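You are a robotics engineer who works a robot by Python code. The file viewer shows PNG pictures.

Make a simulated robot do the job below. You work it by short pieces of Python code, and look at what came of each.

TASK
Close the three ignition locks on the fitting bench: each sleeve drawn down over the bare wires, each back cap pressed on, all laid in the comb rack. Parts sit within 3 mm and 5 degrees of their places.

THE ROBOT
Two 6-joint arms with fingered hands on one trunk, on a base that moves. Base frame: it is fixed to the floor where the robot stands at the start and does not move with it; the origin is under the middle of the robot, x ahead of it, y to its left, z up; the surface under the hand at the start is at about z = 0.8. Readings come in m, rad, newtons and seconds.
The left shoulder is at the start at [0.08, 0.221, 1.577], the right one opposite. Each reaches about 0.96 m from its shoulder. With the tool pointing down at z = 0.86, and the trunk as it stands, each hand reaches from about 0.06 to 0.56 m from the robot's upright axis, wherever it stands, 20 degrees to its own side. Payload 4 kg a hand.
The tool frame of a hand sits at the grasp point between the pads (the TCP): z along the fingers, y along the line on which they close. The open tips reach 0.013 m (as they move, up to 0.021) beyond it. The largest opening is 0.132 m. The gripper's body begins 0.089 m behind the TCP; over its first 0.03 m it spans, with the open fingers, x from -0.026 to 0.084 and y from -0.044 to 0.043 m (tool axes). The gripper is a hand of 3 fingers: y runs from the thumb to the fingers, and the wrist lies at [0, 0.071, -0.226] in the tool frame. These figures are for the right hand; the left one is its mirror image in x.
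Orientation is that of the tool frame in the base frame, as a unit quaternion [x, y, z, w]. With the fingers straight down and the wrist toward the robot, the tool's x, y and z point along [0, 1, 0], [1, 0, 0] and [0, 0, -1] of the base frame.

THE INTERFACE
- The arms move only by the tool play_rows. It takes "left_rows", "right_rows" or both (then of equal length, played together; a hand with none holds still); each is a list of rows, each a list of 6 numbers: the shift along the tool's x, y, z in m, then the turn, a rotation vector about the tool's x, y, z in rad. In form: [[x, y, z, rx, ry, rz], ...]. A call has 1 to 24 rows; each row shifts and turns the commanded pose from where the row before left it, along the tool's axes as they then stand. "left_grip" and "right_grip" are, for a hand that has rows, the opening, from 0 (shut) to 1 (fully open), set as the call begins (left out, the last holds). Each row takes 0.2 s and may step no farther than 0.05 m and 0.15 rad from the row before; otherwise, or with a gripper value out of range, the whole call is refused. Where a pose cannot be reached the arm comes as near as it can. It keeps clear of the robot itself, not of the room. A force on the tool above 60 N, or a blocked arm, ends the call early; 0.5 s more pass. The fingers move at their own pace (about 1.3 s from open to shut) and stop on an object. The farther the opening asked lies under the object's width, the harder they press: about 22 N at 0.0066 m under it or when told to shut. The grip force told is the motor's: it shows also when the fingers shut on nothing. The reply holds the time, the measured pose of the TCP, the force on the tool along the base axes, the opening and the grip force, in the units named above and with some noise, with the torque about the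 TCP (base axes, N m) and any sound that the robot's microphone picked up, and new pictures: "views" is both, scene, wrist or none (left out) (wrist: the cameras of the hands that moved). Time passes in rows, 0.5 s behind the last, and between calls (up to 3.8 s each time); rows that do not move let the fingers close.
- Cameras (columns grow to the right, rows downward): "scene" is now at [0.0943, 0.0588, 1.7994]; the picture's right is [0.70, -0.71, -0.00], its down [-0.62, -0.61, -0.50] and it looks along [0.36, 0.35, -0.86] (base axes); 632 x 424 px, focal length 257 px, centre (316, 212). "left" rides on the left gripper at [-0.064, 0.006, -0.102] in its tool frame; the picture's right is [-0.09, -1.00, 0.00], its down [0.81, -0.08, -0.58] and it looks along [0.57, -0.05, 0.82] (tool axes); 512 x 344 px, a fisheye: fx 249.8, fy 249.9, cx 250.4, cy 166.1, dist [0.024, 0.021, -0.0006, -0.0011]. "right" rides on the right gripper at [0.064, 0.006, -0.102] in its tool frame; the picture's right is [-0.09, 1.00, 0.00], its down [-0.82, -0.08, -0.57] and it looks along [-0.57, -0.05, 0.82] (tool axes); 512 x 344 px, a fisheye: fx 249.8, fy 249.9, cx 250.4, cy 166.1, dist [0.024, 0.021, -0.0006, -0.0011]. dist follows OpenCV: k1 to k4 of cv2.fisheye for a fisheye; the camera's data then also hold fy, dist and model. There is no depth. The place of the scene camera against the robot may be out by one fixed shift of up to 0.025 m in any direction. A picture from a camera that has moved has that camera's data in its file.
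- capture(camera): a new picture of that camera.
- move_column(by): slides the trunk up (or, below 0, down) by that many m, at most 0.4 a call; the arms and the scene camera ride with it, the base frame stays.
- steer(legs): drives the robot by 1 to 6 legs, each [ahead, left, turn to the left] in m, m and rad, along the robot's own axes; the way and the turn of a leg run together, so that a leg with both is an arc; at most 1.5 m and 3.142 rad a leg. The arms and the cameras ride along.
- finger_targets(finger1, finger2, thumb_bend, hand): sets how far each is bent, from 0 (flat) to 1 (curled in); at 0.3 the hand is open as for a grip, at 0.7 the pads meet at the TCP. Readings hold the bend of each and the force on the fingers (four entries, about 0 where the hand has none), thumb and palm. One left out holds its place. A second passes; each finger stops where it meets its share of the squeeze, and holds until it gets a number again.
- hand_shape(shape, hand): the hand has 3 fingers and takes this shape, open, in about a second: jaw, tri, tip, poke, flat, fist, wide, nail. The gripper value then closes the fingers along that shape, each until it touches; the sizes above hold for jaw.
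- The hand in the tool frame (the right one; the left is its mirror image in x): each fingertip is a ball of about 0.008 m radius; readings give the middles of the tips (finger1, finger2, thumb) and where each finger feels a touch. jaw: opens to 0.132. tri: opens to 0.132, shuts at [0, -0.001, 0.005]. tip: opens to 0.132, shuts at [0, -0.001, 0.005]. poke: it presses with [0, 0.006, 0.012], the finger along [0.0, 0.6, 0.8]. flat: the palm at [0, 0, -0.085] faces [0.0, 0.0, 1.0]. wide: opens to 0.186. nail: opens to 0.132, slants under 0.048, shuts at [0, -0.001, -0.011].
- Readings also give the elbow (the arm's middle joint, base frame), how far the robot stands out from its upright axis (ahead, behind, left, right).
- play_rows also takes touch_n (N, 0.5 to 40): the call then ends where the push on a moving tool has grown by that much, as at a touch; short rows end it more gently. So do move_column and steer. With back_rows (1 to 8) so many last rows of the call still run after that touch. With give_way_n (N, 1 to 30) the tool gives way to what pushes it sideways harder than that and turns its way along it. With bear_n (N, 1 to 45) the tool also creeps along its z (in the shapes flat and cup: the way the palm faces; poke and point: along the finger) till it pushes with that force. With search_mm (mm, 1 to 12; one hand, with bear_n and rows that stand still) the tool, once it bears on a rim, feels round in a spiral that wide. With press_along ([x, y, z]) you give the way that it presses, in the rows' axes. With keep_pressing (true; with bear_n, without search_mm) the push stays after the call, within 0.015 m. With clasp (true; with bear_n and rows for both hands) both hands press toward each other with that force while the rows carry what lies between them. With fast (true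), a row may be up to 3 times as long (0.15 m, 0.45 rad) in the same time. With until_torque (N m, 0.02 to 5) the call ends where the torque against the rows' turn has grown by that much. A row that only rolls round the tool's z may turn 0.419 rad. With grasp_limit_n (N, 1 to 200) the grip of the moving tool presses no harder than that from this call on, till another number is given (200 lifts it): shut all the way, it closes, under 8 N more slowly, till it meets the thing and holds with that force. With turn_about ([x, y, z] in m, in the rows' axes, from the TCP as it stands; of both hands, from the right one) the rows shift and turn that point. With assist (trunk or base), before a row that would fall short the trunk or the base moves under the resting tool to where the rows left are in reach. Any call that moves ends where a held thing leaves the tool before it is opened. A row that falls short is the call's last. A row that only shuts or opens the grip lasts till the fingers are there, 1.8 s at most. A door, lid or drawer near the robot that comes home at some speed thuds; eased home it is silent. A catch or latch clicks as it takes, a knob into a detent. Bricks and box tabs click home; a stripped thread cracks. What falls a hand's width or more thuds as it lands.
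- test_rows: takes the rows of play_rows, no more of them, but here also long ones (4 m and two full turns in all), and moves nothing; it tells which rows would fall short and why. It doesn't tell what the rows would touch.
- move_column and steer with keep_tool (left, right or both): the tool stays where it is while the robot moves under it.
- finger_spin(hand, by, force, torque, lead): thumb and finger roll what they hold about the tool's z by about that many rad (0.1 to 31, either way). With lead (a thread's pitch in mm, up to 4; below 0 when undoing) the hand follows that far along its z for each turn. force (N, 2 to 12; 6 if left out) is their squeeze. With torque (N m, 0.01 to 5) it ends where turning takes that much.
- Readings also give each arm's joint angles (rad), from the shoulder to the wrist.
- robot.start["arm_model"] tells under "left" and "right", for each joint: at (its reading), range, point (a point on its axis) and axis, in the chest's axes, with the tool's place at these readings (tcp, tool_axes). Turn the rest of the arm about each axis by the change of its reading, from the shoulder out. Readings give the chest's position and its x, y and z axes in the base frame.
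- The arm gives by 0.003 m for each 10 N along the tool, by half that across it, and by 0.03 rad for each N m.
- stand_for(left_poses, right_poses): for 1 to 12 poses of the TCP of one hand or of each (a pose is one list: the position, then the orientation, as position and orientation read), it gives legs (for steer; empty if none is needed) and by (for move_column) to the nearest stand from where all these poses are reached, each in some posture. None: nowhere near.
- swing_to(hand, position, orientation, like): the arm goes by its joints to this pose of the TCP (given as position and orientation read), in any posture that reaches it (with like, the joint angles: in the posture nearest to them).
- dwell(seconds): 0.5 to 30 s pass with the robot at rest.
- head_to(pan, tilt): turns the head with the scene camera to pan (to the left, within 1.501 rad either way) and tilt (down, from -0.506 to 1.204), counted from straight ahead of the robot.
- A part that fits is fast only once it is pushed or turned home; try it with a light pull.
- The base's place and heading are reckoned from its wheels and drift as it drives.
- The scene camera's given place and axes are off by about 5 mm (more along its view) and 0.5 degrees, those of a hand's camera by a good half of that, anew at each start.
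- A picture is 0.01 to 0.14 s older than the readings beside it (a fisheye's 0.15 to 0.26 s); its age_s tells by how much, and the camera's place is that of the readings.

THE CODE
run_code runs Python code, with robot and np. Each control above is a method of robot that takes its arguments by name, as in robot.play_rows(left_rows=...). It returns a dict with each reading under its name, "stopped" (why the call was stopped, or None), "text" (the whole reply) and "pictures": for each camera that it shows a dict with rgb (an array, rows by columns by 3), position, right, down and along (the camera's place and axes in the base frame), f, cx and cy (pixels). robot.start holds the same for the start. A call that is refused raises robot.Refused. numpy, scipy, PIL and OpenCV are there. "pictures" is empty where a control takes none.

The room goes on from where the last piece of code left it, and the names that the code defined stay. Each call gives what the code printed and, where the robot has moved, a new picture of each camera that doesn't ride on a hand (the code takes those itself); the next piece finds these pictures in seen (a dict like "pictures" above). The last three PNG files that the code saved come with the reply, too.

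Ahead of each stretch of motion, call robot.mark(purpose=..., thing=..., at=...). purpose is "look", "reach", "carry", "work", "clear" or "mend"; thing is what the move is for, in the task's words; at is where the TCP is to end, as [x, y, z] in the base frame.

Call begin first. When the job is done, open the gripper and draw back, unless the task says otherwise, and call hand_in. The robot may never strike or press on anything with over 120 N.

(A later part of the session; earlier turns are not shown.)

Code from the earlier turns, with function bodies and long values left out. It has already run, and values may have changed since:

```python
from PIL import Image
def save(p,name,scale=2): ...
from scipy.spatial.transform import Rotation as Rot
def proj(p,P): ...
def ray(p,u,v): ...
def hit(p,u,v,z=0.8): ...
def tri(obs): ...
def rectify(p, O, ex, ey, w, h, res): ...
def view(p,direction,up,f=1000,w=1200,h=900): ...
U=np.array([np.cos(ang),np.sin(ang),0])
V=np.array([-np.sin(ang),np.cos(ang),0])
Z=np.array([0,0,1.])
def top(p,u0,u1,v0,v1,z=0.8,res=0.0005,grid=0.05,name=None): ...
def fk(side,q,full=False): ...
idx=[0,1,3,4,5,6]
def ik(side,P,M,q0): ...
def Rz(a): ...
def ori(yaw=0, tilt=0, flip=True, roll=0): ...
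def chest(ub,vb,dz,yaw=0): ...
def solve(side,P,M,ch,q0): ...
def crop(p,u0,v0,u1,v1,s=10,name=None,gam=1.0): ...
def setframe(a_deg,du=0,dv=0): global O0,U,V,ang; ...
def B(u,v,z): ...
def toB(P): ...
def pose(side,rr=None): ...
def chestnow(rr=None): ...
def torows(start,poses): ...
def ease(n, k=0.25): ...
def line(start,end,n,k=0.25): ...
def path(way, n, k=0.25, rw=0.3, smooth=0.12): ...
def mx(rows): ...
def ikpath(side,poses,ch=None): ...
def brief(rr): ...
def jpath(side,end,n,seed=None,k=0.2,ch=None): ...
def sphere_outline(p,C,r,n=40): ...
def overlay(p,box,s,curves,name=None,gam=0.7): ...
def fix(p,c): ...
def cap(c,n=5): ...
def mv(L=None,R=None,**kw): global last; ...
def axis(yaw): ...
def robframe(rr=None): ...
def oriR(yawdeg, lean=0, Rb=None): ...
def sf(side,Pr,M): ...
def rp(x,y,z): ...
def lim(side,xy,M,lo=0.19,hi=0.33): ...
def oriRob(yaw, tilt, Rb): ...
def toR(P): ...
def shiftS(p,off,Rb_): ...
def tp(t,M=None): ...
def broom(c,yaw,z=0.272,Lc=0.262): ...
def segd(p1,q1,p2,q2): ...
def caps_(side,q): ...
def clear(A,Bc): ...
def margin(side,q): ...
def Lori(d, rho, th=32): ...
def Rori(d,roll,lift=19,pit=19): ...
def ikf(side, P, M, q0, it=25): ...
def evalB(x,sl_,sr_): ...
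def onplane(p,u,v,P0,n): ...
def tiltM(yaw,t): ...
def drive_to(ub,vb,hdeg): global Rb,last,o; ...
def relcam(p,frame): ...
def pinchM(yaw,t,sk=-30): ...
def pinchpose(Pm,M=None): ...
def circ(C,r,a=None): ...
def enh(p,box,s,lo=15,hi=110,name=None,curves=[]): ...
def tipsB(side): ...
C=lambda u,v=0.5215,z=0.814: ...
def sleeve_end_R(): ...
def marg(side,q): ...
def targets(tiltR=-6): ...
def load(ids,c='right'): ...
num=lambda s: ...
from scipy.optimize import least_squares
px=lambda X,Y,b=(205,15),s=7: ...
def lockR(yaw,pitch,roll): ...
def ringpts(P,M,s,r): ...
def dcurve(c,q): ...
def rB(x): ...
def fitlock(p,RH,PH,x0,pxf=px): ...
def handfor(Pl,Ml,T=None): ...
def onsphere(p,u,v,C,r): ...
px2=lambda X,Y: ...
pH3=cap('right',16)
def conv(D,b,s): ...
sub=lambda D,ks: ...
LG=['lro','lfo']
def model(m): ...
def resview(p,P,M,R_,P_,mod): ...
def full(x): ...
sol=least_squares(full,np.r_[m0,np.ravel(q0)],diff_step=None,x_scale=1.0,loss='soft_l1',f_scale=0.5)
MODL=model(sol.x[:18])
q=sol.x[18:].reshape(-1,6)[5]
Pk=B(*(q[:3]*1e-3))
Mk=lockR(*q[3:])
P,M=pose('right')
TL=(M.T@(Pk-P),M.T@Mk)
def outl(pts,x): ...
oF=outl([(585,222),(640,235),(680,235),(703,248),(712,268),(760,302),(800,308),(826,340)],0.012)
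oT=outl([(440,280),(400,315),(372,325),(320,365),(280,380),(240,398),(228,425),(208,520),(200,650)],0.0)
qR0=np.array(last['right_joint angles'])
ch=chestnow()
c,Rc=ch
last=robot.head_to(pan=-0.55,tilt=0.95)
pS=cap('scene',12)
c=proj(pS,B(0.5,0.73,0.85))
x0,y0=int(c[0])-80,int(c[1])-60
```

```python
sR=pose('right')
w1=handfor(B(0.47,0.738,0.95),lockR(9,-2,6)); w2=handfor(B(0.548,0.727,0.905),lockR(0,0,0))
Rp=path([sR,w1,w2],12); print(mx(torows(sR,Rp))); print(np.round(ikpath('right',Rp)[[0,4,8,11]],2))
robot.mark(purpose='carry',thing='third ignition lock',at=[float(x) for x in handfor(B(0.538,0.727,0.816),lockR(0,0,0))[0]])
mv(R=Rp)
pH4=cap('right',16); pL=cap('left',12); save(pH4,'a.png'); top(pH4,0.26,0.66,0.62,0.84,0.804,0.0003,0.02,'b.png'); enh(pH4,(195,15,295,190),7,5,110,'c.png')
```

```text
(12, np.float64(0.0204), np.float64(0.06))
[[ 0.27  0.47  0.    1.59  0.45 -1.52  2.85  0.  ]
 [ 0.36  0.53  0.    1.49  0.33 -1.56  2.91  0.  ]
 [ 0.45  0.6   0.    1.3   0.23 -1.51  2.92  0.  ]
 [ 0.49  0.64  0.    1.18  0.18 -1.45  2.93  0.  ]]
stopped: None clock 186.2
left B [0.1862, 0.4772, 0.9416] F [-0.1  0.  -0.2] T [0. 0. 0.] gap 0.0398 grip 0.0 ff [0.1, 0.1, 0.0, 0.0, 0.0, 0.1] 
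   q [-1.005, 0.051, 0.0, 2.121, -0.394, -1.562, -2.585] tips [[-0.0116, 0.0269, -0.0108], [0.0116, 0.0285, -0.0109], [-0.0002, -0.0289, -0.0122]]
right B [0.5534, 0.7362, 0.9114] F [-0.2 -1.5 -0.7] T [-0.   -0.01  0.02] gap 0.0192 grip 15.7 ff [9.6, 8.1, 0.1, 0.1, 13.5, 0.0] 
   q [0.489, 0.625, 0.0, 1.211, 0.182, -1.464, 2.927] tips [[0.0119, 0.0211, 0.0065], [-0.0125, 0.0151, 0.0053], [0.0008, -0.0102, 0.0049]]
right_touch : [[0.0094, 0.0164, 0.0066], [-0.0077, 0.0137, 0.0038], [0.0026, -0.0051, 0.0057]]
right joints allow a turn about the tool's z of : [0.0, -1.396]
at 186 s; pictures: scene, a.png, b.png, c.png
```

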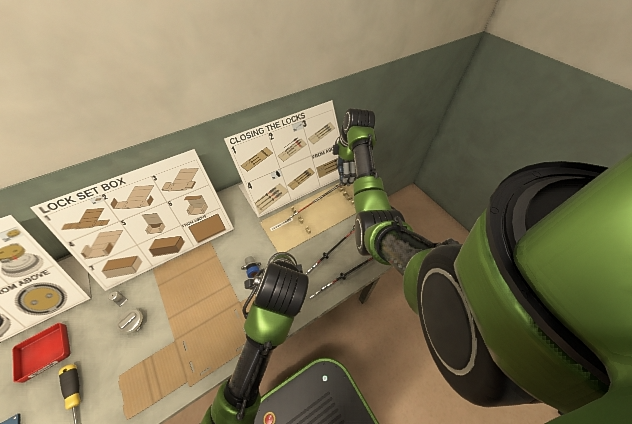

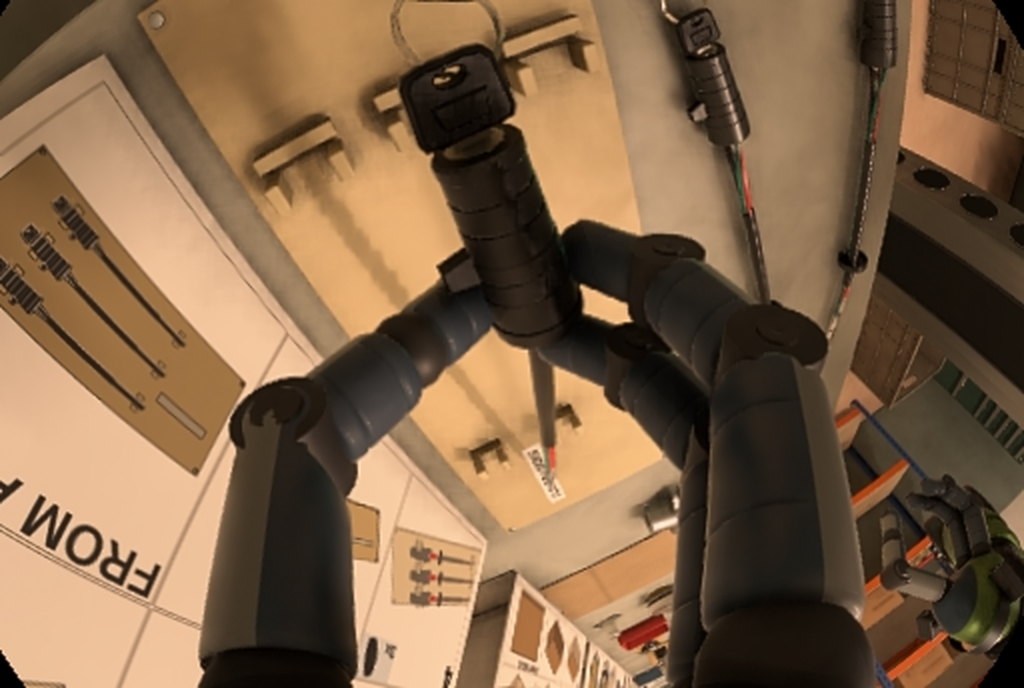

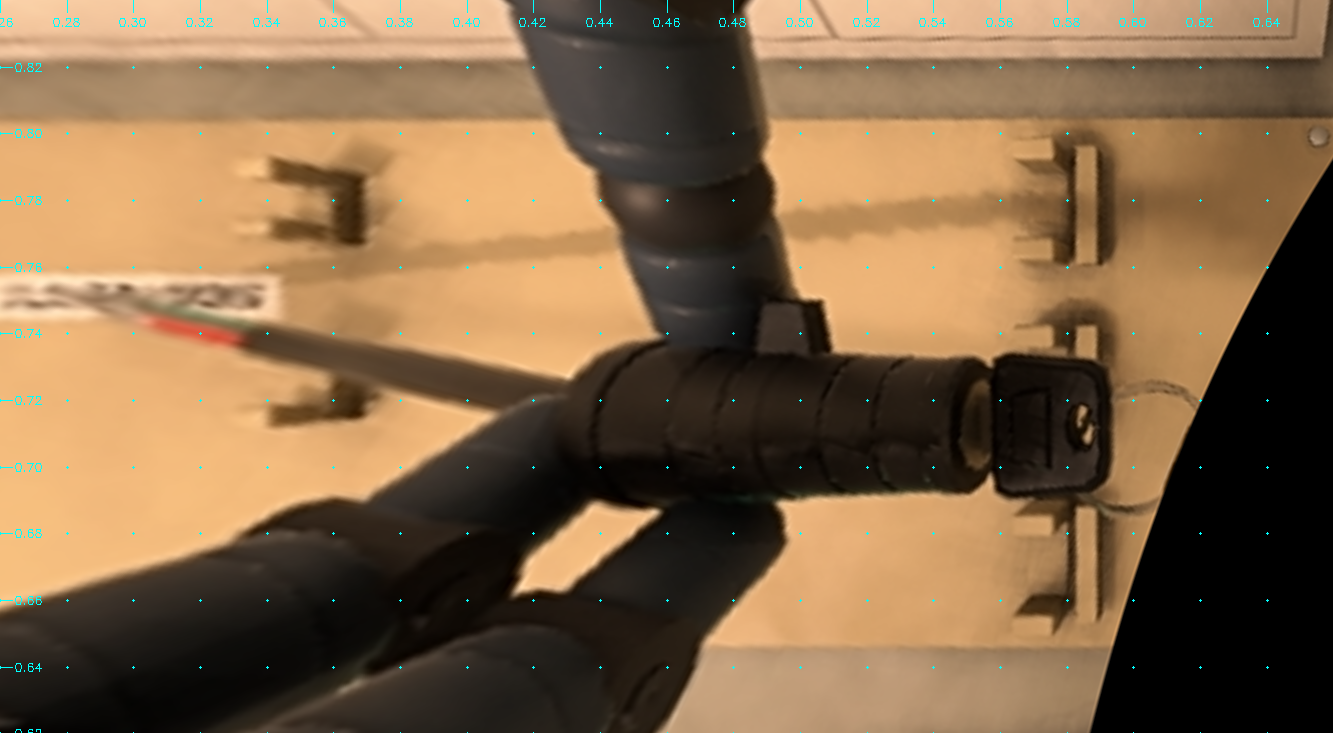

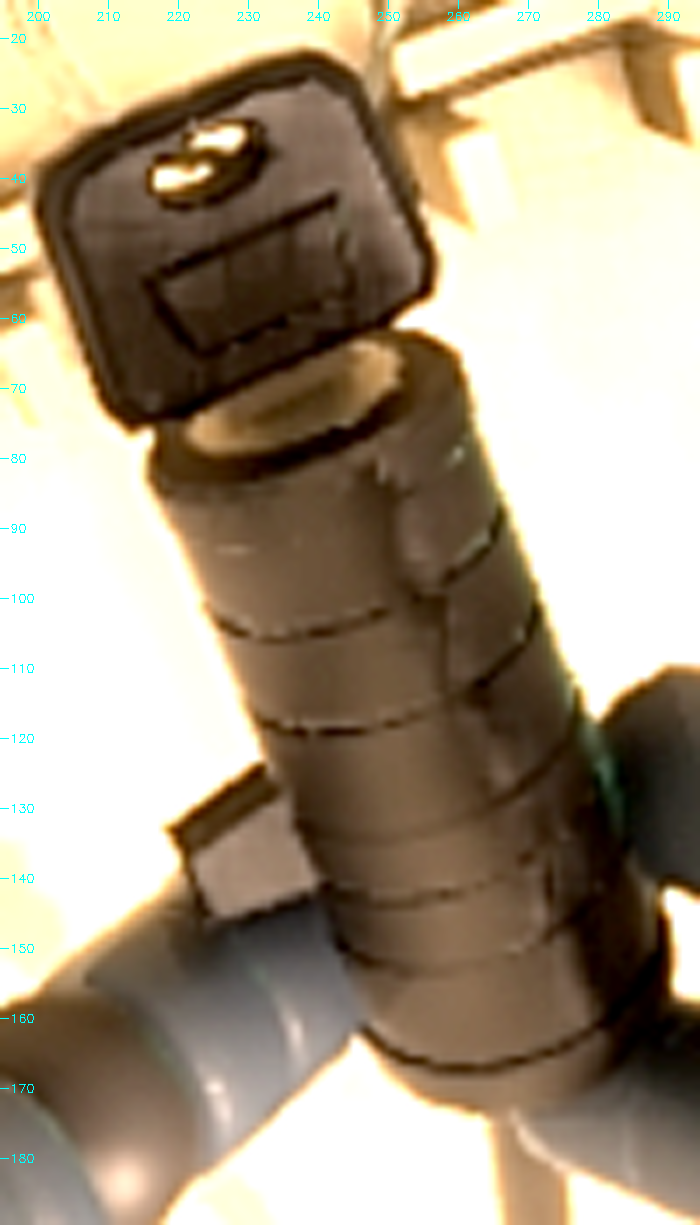

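```python
pH4=cap('right',30)
# card top view by homography on the card plane
n=np.cos(np.radians(27))*(-V)+np.sin(np.radians(27))*Z; P0=B(0.5,0.8235,0.802); up=np.sin(np.radians(27))*V+np.cos(np.radians(27))*Z
im=rectify(pH4,P0+U*0.01+up*0.085,U,-up,0.145,0.075,0.0001); Image.fromarray(im).save('a.png')
top(pH4,0.55,0.61,0.64,0.81,0.804,0.00015,0.01,'b.png')
enh(pH4,(225,195,305,260),12,15,170,'c.png')
print(toB(pH4['position']))
```

```text
[0.6305 0.7391 1.0018]
at 186 s; pictures: a.png, b.png, c.png
```

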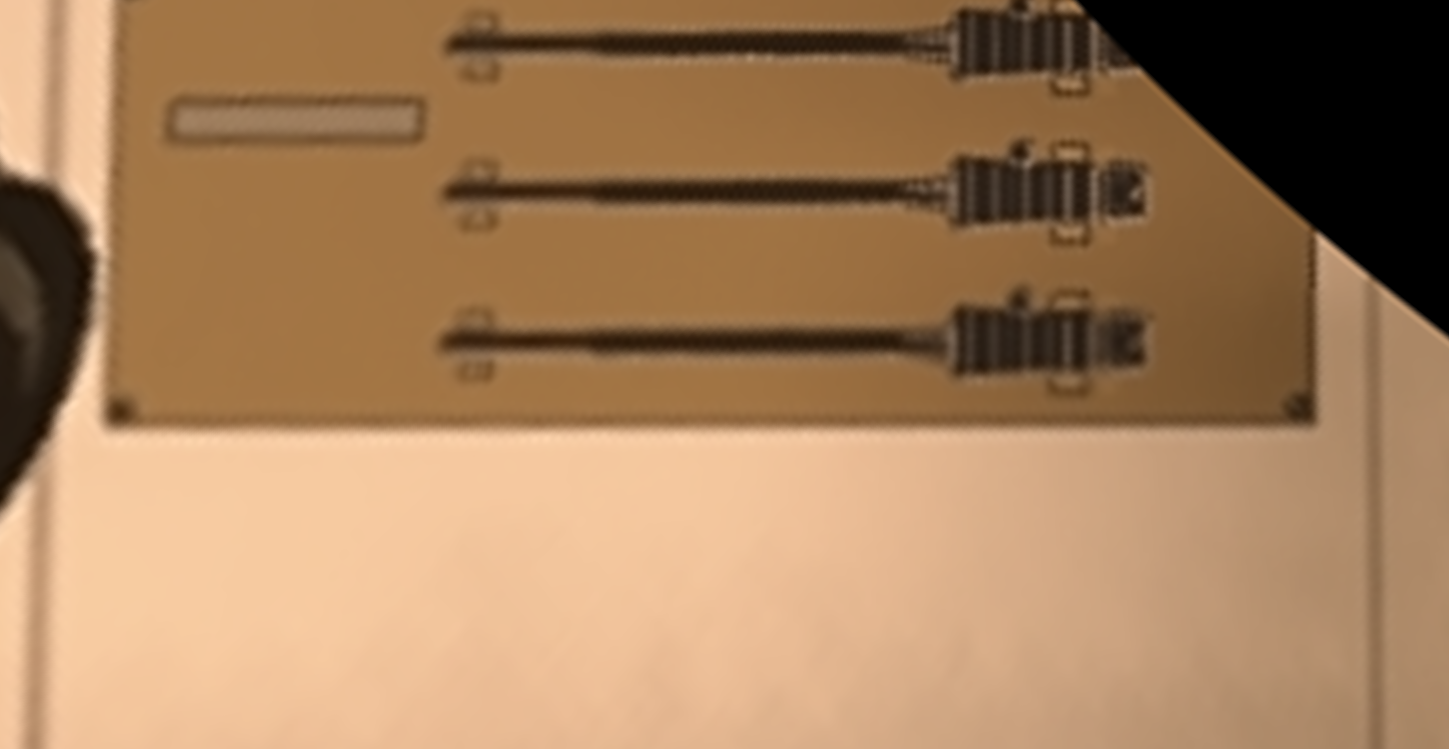

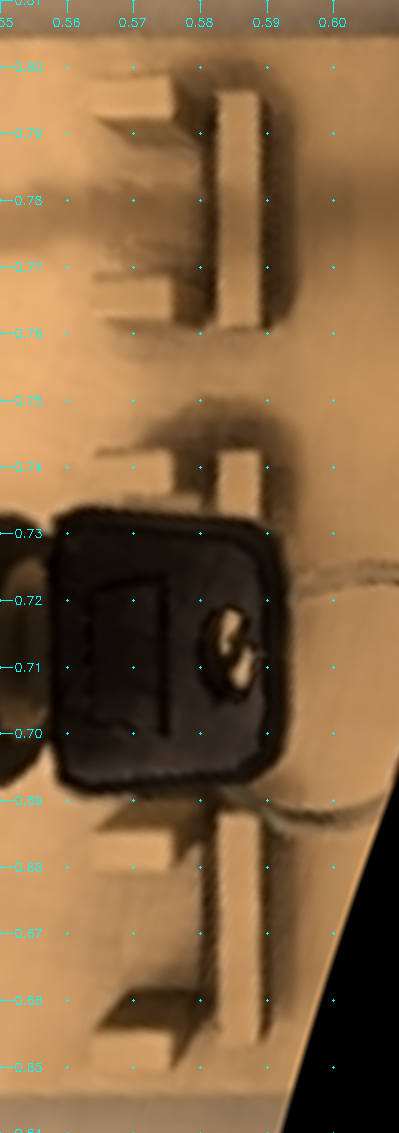

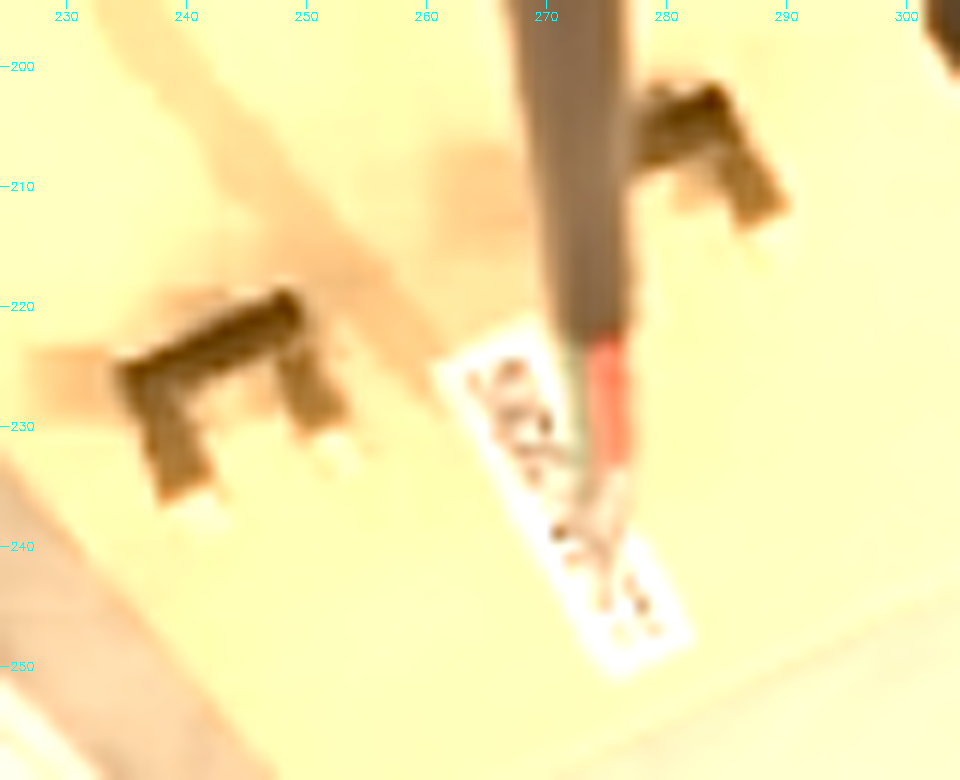

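```python
def locknow(p=None):
    P,M=pose('right'); return P+M@TL[0],M@TL[1]
def ypr(M):
    a=M[:,0]; yaw=np.degrees(np.arctan2(a@V,a@U)); pit=np.degrees(np.arcsin(a[2])); roll=np.degrees(np.arctan2(M[2,1],M[2,2])); return np.round([yaw,pit,roll],1)
Pk,Mk=locknow(); print(toB(Pk),ypr(Mk))
def drawlock(p,P,M):
    ss,rr,pts=MODL; return [proj(p,ringpts(P,M,s,r)) for s,r in zip(ss,rr)]+[proj(p,np.array([P+M@pts[k] for k in ['t1','t2','t4','t3','t1']])),proj(p,np.array([P+M@pts[k] for k in LG]))]
enh(pH4,(195,15,295,190),7,5,110,'a.png',drawlock(pH4,Pk,Mk))
for (u,v,r) in [(273.7,222.5,0.128),(274.5,233.5,0.185),(275,243,0.265)]:
    X=onsphere(pH4,u,v,Pk,r); print(np.round(toB(X),4),np.round(Mk.T@(X-Pk),4))
pS=cap('scene',12); c=proj(pS,B(0.42,0.73,0.85)); x0,y0=int(c[0])-50,int(c[1])-40
crop(pS,x0,y0,x0+100,y0+75,10,'b.png',0.9)
```

```text
[0.546  0.7268 0.9058] [ 0.1  0.3 -0.2]
[0.4255 0.7393 0.8644] [-0.1207  0.0127 -0.0406]
[0.3726 0.7441 0.8438] [-0.1738  0.0177 -0.0609]
[0.2986 0.7509 0.8141] [-0.2479  0.0246 -0.0902]
at 186 s; pictures: a.png, b.png
```

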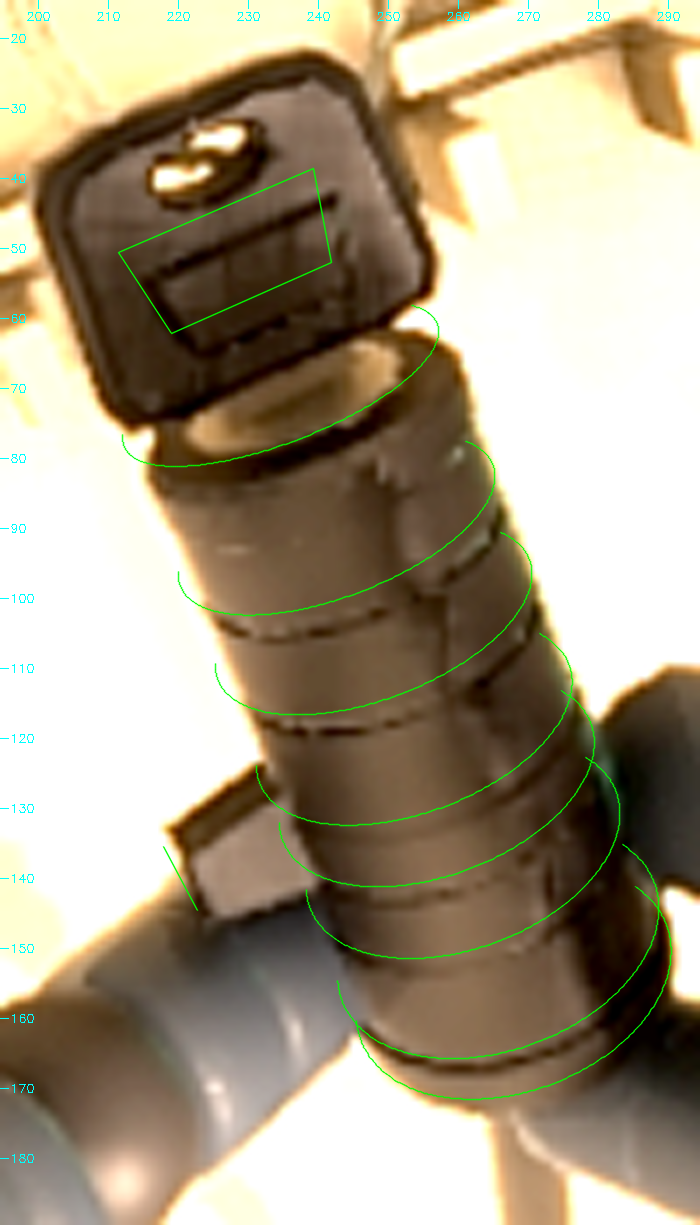

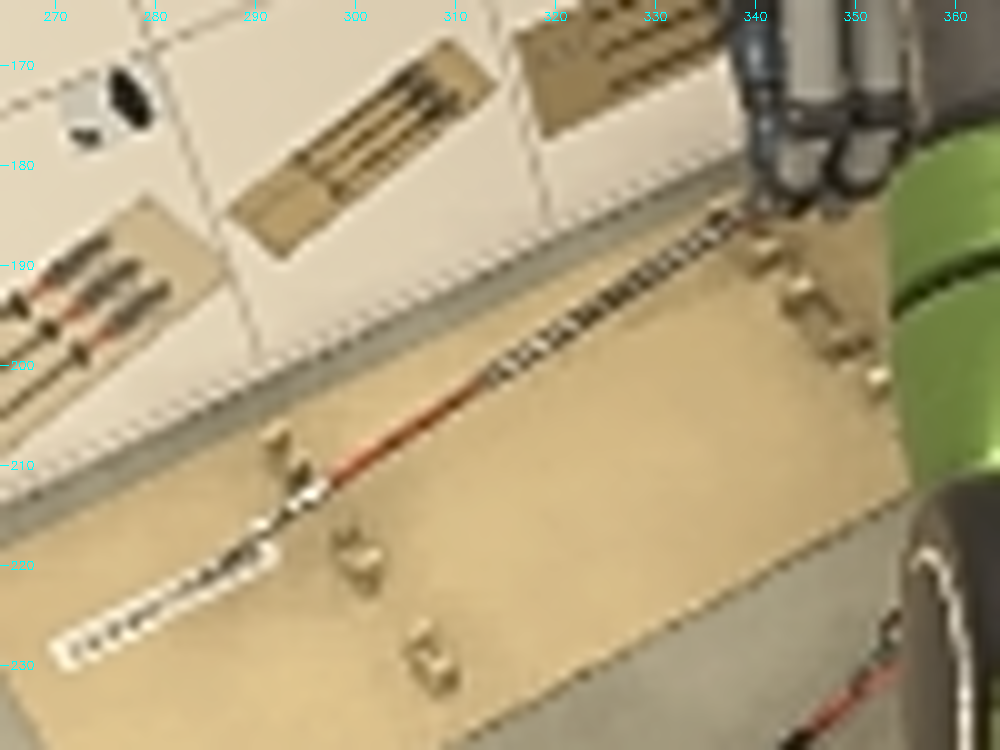

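```python
def camM(p): return np.stack([p['right'],p['down'],p['along']],1)
q=sol.x[18:].reshape(-1,6)[5]; Pk0=B(*(q[:3]*1e-3)); Mk0=lockR(*q[3:])
TC=(camM(pH3).T@(Pk0-pH3['position']),camM(pH3).T@Mk0)
Pk=pH4['position']+camM(pH4)@TC[0]; Mk=Rot.from_matrix(camM(pH4)@TC[1]).as_matrix(); print(toB(Pk),ypr(Mk))
P,M=pose('right'); TL=(M.T@(Pk-P),M.T@Mk)
X=onsphere(pH4,274.3,231,Pk,0.178); lead=Mk.T@(X-Pk); print(lead,toB(X))
yw=float(np.degrees(np.arctan2(lead[1],-lead[0]))); print(yw)
sR=pose('right')
w1=handfor(B(0.538,0.7255,0.900),lockR(yw,0,0)); w2=handfor(B(0.5335,0.7255,0.868),lockR(yw,0,0))
Rp=line(sR,w1,4)+line(w1,w2,5); print(mx(torows(sR,Rp)))
mv(R=Rp)
pH5=cap('right',12); enh(pH5,(225,195,325,290),10,15,170,'c.png'); save(pH5,'a.png')
Pk,Mk=locknow(); print(toB(Pk),ypr(Mk)); enh(pH5,(195,15,295,190),7,5,110,'b.png',drawlock(pH5,Pk,Mk))
```

```text
[0.5436 0.7262 0.9051] [-0.1  0.2 -0.1]
[-0.1665  0.0165 -0.0608] [0.3775 0.743  0.8436]
5.644833346599238
(9, np.float64(0.0079), np.float64(0.031))
stopped: None clock 188.6
left B [0.1863, 0.4772, 0.9416] F [0.3 0.3 0.4] T [0.   0.03 0.  ] gap 0.0398 grip 0.1 ff [0.1, 0.0, 0.0, 0.0, 0.0, 0.0] 
   q [-1.005, 0.052, 0.0, 2.121, -0.394, -1.562, -2.585] tips [[-0.0116, 0.0269, -0.0108], [0.0116, 0.0285, -0.0109], [-0.0002, -0.0289, -0.0122]]
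right B [0.5421, 0.7357, 0.8738] F [ 0.3 -0.1 -1.1] T [ 0.    0.   -0.01] gap 0.0194 grip 9.2 ff [8.6, 1.1, 0.0, 0.0, 9.1, 0.1] 
   q [0.476, 0.606, 0.0, 1.136, 0.22, -1.391, 2.827] tips [[0.0121, 0.0199, 0.0066], [-0.0123, 0.0206, 0.0055], [0.0001, -0.0134, 0.0025]]
right_touch : [[0.0093, 0.0147, 0.0062], [-0.0054, 0.0187, 0.0041], [0.0021, -0.0065, 0.0033]]
right joints allow a turn about the tool's z of : [0.175, -1.222]
[0.5333 0.7249 0.8676] [ 5.6 -0.2  0. ]
at 189 s; pictures: scene, c.png, a.png, b.png
```

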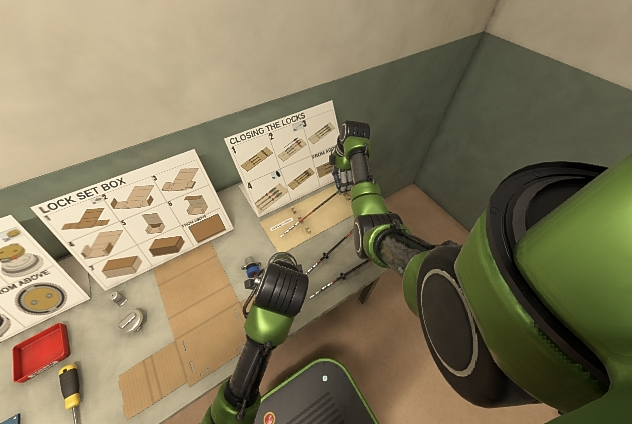

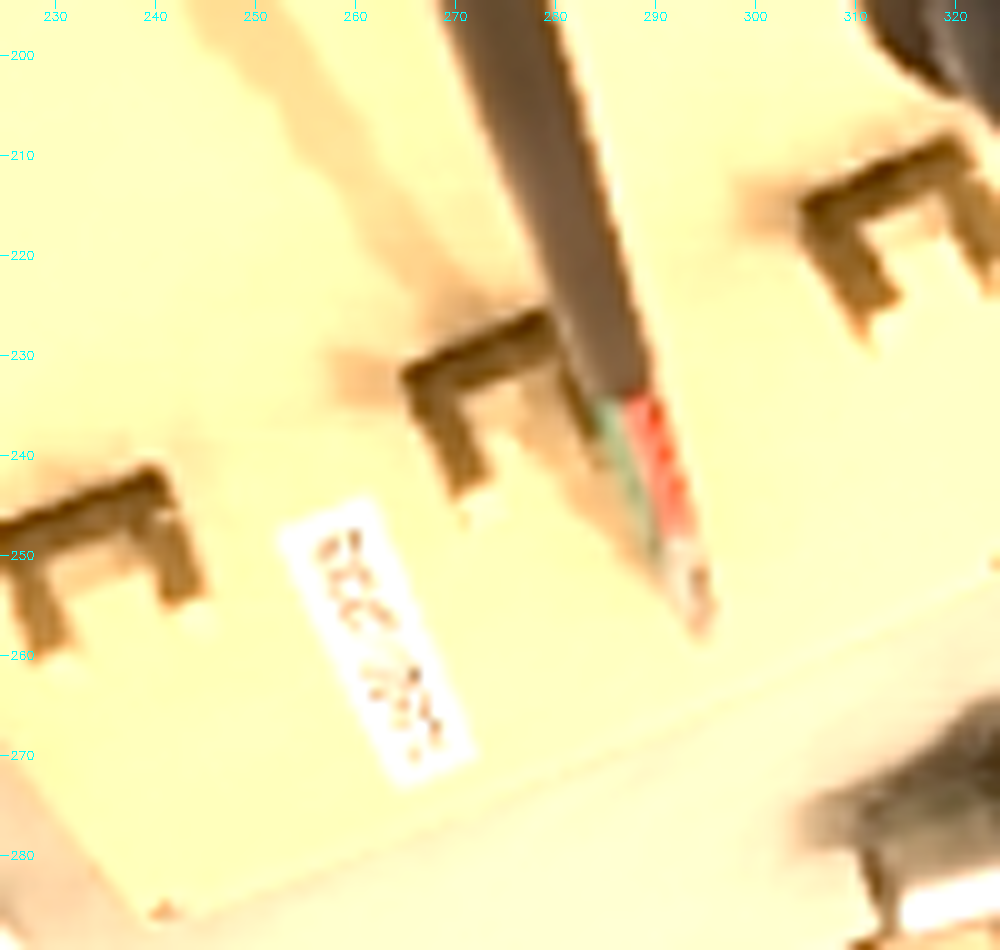

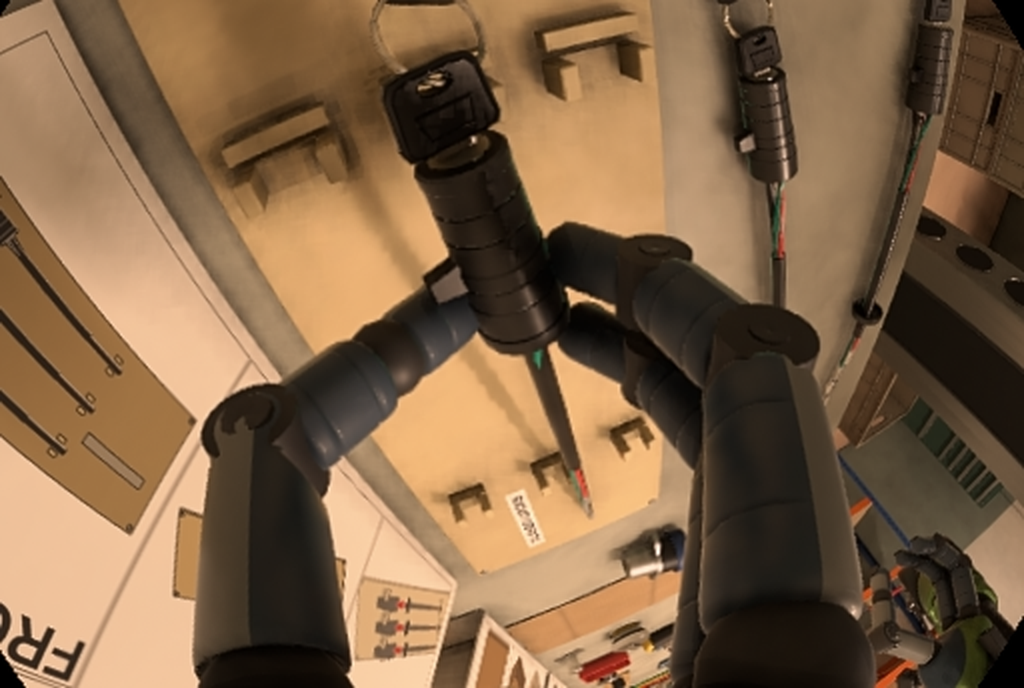

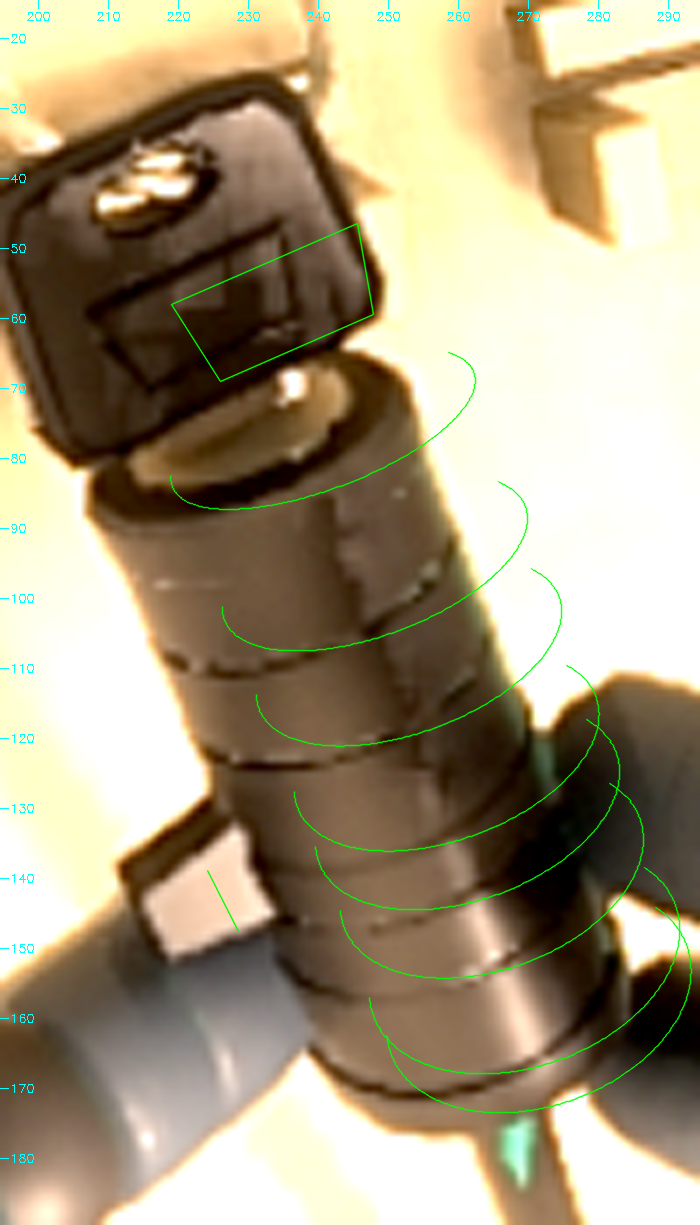

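```python
def fit2(p,R_,P_,x0):
    f=lambda q: resview(p,B(*(q[:3]*1e-3)),lockR(*q[3:]),R_,P_,MODL)
    s=least_squares(f,x0,loss='soft_l1',f_scale=0.5); print('fit',np.round(s.x,1),round(np.std(s.fun),2)); return B(*(s.x[:3]*1e-3)),lockR(*s.x[3:])
pH5=cap('right',16)
R5={'rear':[(450,1136),(355,1112),(570,1090)],'rim':[(440,1096),(308,1045),(360,1082),(550,1062),(618,975)],'g4':[(390,997),(290,972)],'g3':[(360,933),(290,920)],'g2':[(340,880),(490,828)],'g1':[(300,768),(205,748),(465,680)],'g0':[(260,674),(165,655),(445,565)],'front':[(190,527),(88,500),(410,385)]}
P5={'lro':(172,960),'lfo':(140,902),'t1':(92,316),'t2':(285,222),'t3':(150,388),'t4':(303,325)}
Pk,Mk=fit2(pH5,conv(R5,(195,15),7),conv(P5,(195,15),7),[533,728,868,8,2,0])
TC=(camM(pH5).T@(Pk-pH5['position']),camM(pH5).T@Mk)
P,M=pose('right'); TL=(M.T@(Pk-P),M.T@Mk); print(TL[0])
for (u,v,r) in [(286.7,234.5,0.128),(291.5,248.5,0.188),(294.5,257.5,0.265)]:
    X=onsphere(pH5,u,v,Pk,r); print(np.round(toB(X),4),np.round(Mk.T@(X-Pk),4))
print('fork base',toB(hit(pH5,272,228.3,0.804)),'post top',toB(hit(pH5,272.7,245.3,0.8235)))
enh(pH5,(195,15,295,190),7,5,110,'b.png',drawlock(pH5,Pk,Mk))
pS=cap('scene',12); c=proj(pS,B(0.38,0.73,0.82)); x0,y0=int(c[0])-35,int(c[1])-25
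crop(pS,x0,y0,x0+70,y0+50,14,'a.png',0.9)
```

```text
fit [535.6 730.1 869.2   5.2   2.    3.9] 0.54
[-0.005   0.0048  0.0069]
[0.4104 0.7208 0.8439] [-0.1263  0.0006 -0.021 ]
[0.3521 0.7159 0.8308] [-0.1852  0.0002 -0.0321]
[0.2782 0.7092 0.8096] [-0.2601 -0.001  -0.0506]
fork base [0.3684 0.728  0.804 ] post top [0.3643 0.7352 0.8235]
at 189 s; pictures: b.png, a.png
```

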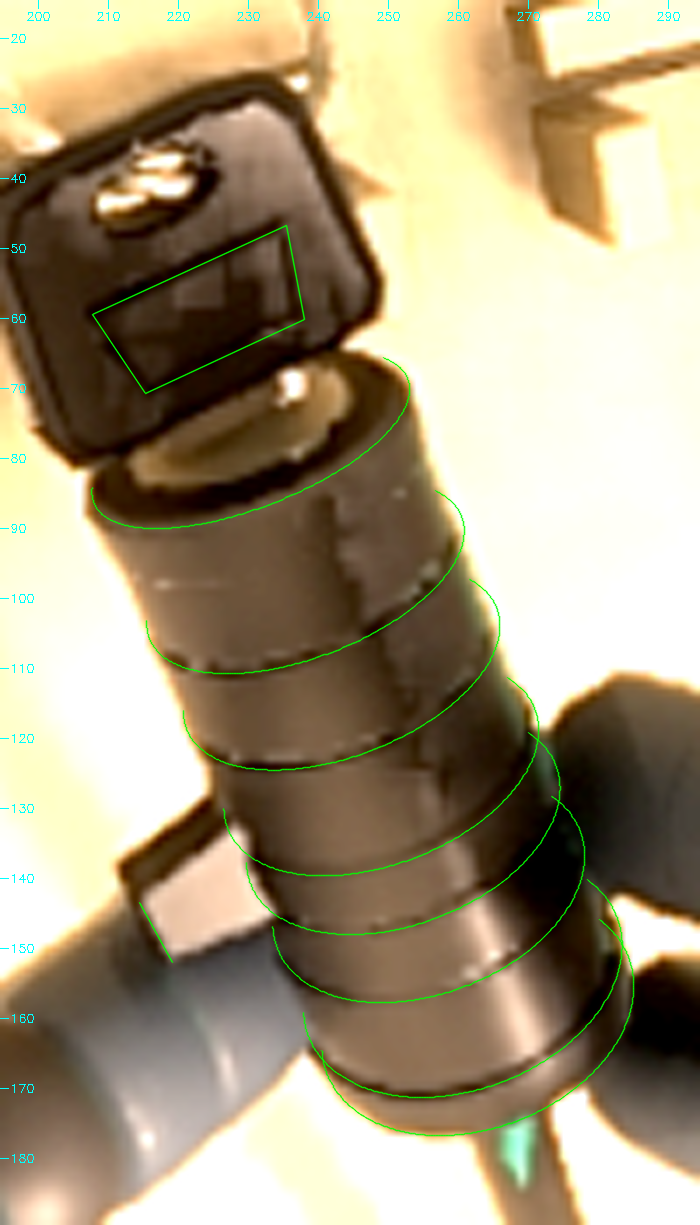

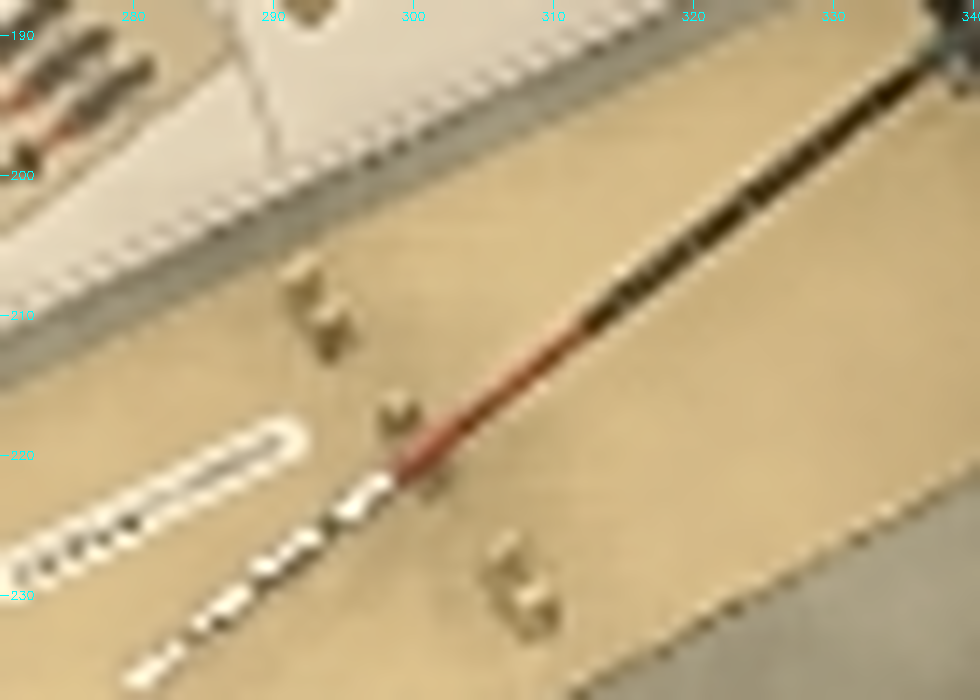

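```python
top(pH5,0.55,0.61,0.64,0.81,0.820,0.00015,0.01,'b.png')
sR=pose('right')
w1=handfor(B(0.535,0.728,0.870),lockR(3.5,-8,2)); w2=handfor(B(0.534,0.7265,0.862),lockR(0,-11,0))
Rp=path([sR,w1,w2],7); print(mx(torows(sR,Rp))); print(np.round(ikpath('right',Rp)[[0,3,6]],2))
robot.mark(purpose='mend',thing='third ignition lock',at=[float(x) for x in w2[0]])
mv(R=Rp)
pH6=cap('right',12); enh(pH6,(225,195,325,290),10,15,170,'c.png')
Pk,Mk=locknow(); print(toB(Pk),ypr(Mk)); enh(pH6,(195,15,295,190),7,5,110,'a.png',drawlock(pH6,Pk,Mk))
```

```text
(7, np.float64(0.0045), np.float64(0.045))
[[ 0.47  0.63  0.    1.1   0.23 -1.39  2.83  0.  ]
 [ 0.51  0.7   0.    0.95  0.33 -1.41  2.83  0.  ]
 [ 0.53  0.75  0.    0.81  0.36 -1.39  2.87  0.  ]]
stopped: None clock 190.5
left B [0.1862, 0.4773, 0.9416] F [0.2 0.6 0.3] T [-0.01  0.02 -0.01] gap 0.0398 grip 0.1 ff [0.0, 0.2, 0.0, 0.1, 0.1, 0.0] 
   q [-1.005, 0.051, 0.0, 2.122, -0.394, -1.562, -2.585] tips [[-0.0116, 0.0269, -0.0108], [0.0116, 0.0285, -0.0109], [-0.0002, -0.0289, -0.0122]]
right B [0.5428, 0.732, 0.8655] F [ 0.1 -0.2 -1.2] T [-0.01  0.02 -0.03] gap 0.019 grip 12.1 ff [8.9, 4.0, 0.0, 0.0, 11.1, 0.0] 
   q [0.541, 0.74, 0.0, 0.84, 0.367, -1.4, 2.862] tips [[0.0121, 0.0199, 0.0066], [-0.0117, 0.0151, 0.0048], [-0.0002, -0.0124, 0.0057]]
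right_touch : [[0.01, 0.0153, 0.007], [-0.0067, 0.0139, 0.0046], [0.0026, -0.0061, 0.0062]]
right joints allow a turn about the tool's z of : [0.0, -0.698]
[0.535  0.7266 0.863 ] [  0.  -11.1   0. ]
at 191 s; pictures: scene, b.png, c.png, a.png
```

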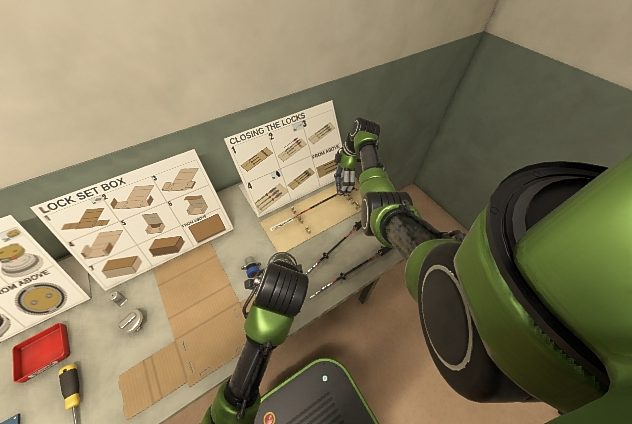

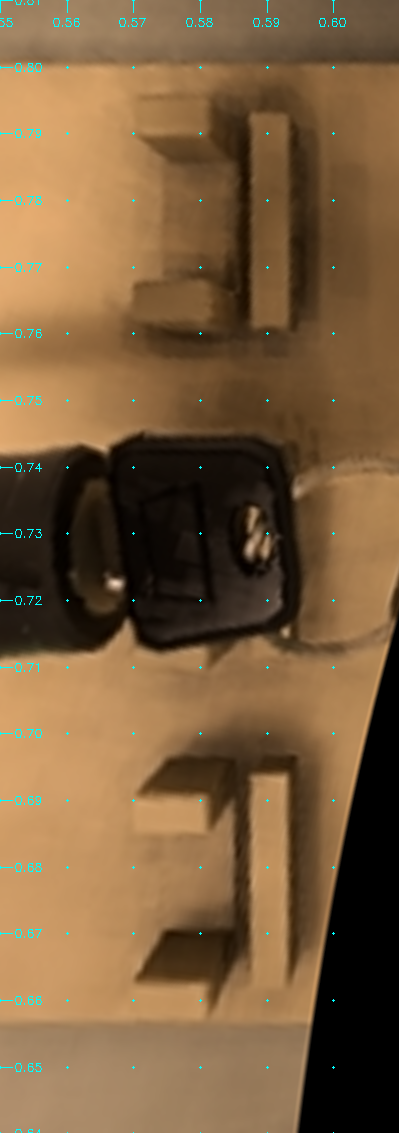

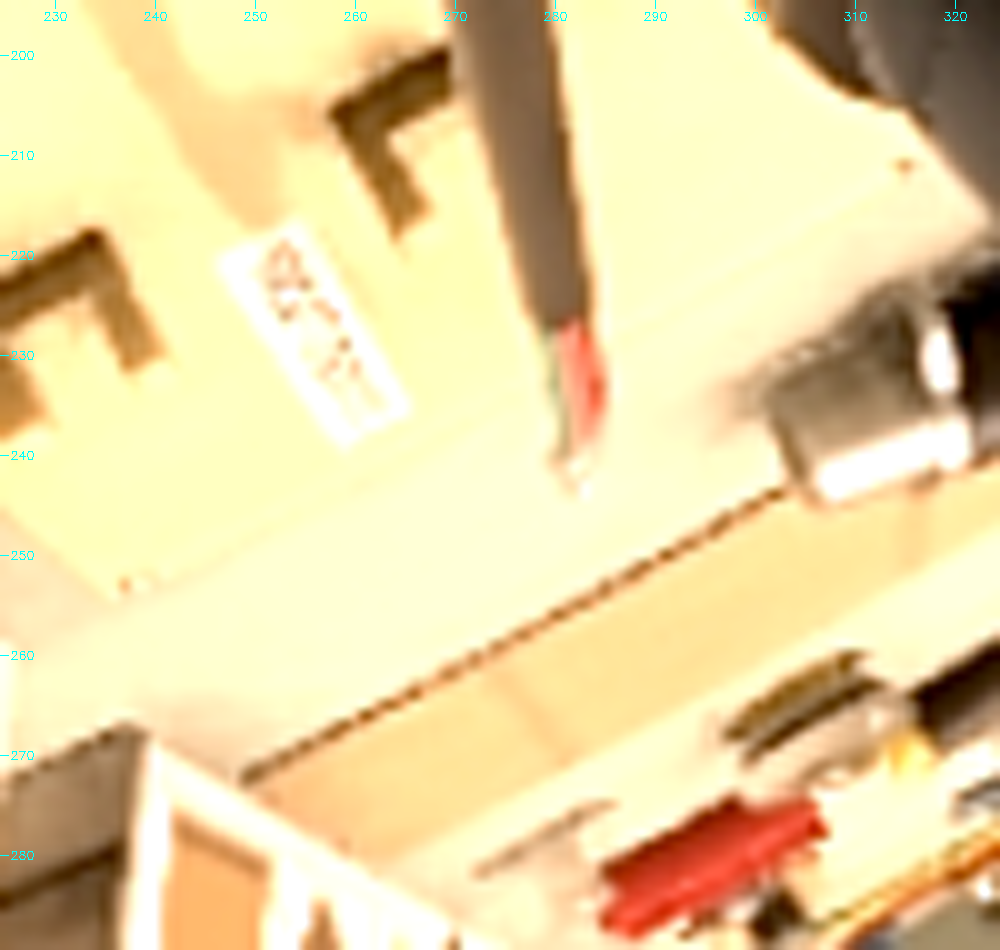

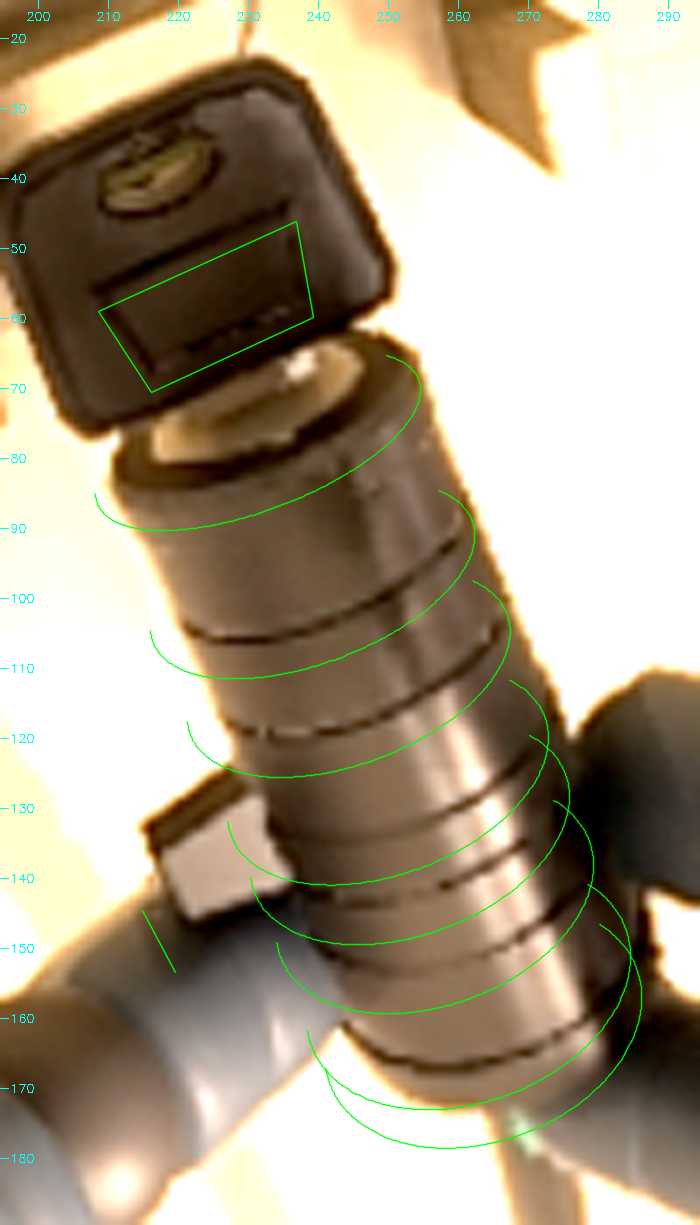

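```python
last=robot.finger_targets(hand='right',finger2=0.615); brief(last)
pH6=cap('right',16); enh(pH6,(225,195,325,290),10,15,170,'c.png')
Pk,Mk=locknow(); print(toB(Pk),ypr(Mk)); enh(pH6,(195,15,295,190),7,5,110,'a.png',drawlock(pH6,Pk,Mk))
```

```text
stopped: None clock 191.5
left B [0.1863, 0.4772, 0.9416] F [0.6 0.7 0.5] T [-0.02 -0.02 -0.02] gap 0.0398 grip 0.1 ff [0.0, 0.0, 0.1, 0.0, 0.0, 0.0] 
   q [-1.005, 0.051, 0.0, 2.121, -0.394, -1.562, -2.585] tips [[-0.0116, 0.0269, -0.0108], [0.0116, 0.0285, -0.0109], [-0.0002, -0.0289, -0.0122]]
right B [0.5428, 0.732, 0.8654] F [-0.3  1.1 -0.1] T [ 0.01 -0.01 -0.01] gap 0.0195 grip 10.4 ff [9.5, 0.7, 0.1, 0.0, 10.2, 0.0] 
   q [0.541, 0.74, 0.0, 0.84, 0.367, -1.398, 2.862] tips [[0.0115, 0.0221, 0.0062], [-0.0119, 0.0246, 0.0046], [-0.0003, -0.0102, 0.0027]]
left_mean force : [-0.02, 0.2, -0.33]
right_mean force : [-0.3, 0.27, -0.23]
right_touch : [[0.0101, 0.0173, 0.0055], [-0.0055, 0.0211, 0.0041], [0.0019, -0.0053, 0.0033]]
[0.535  0.7266 0.8629] [  0.  -11.1   0.1]
at 192 s; pictures: scene, c.png, a.png
```

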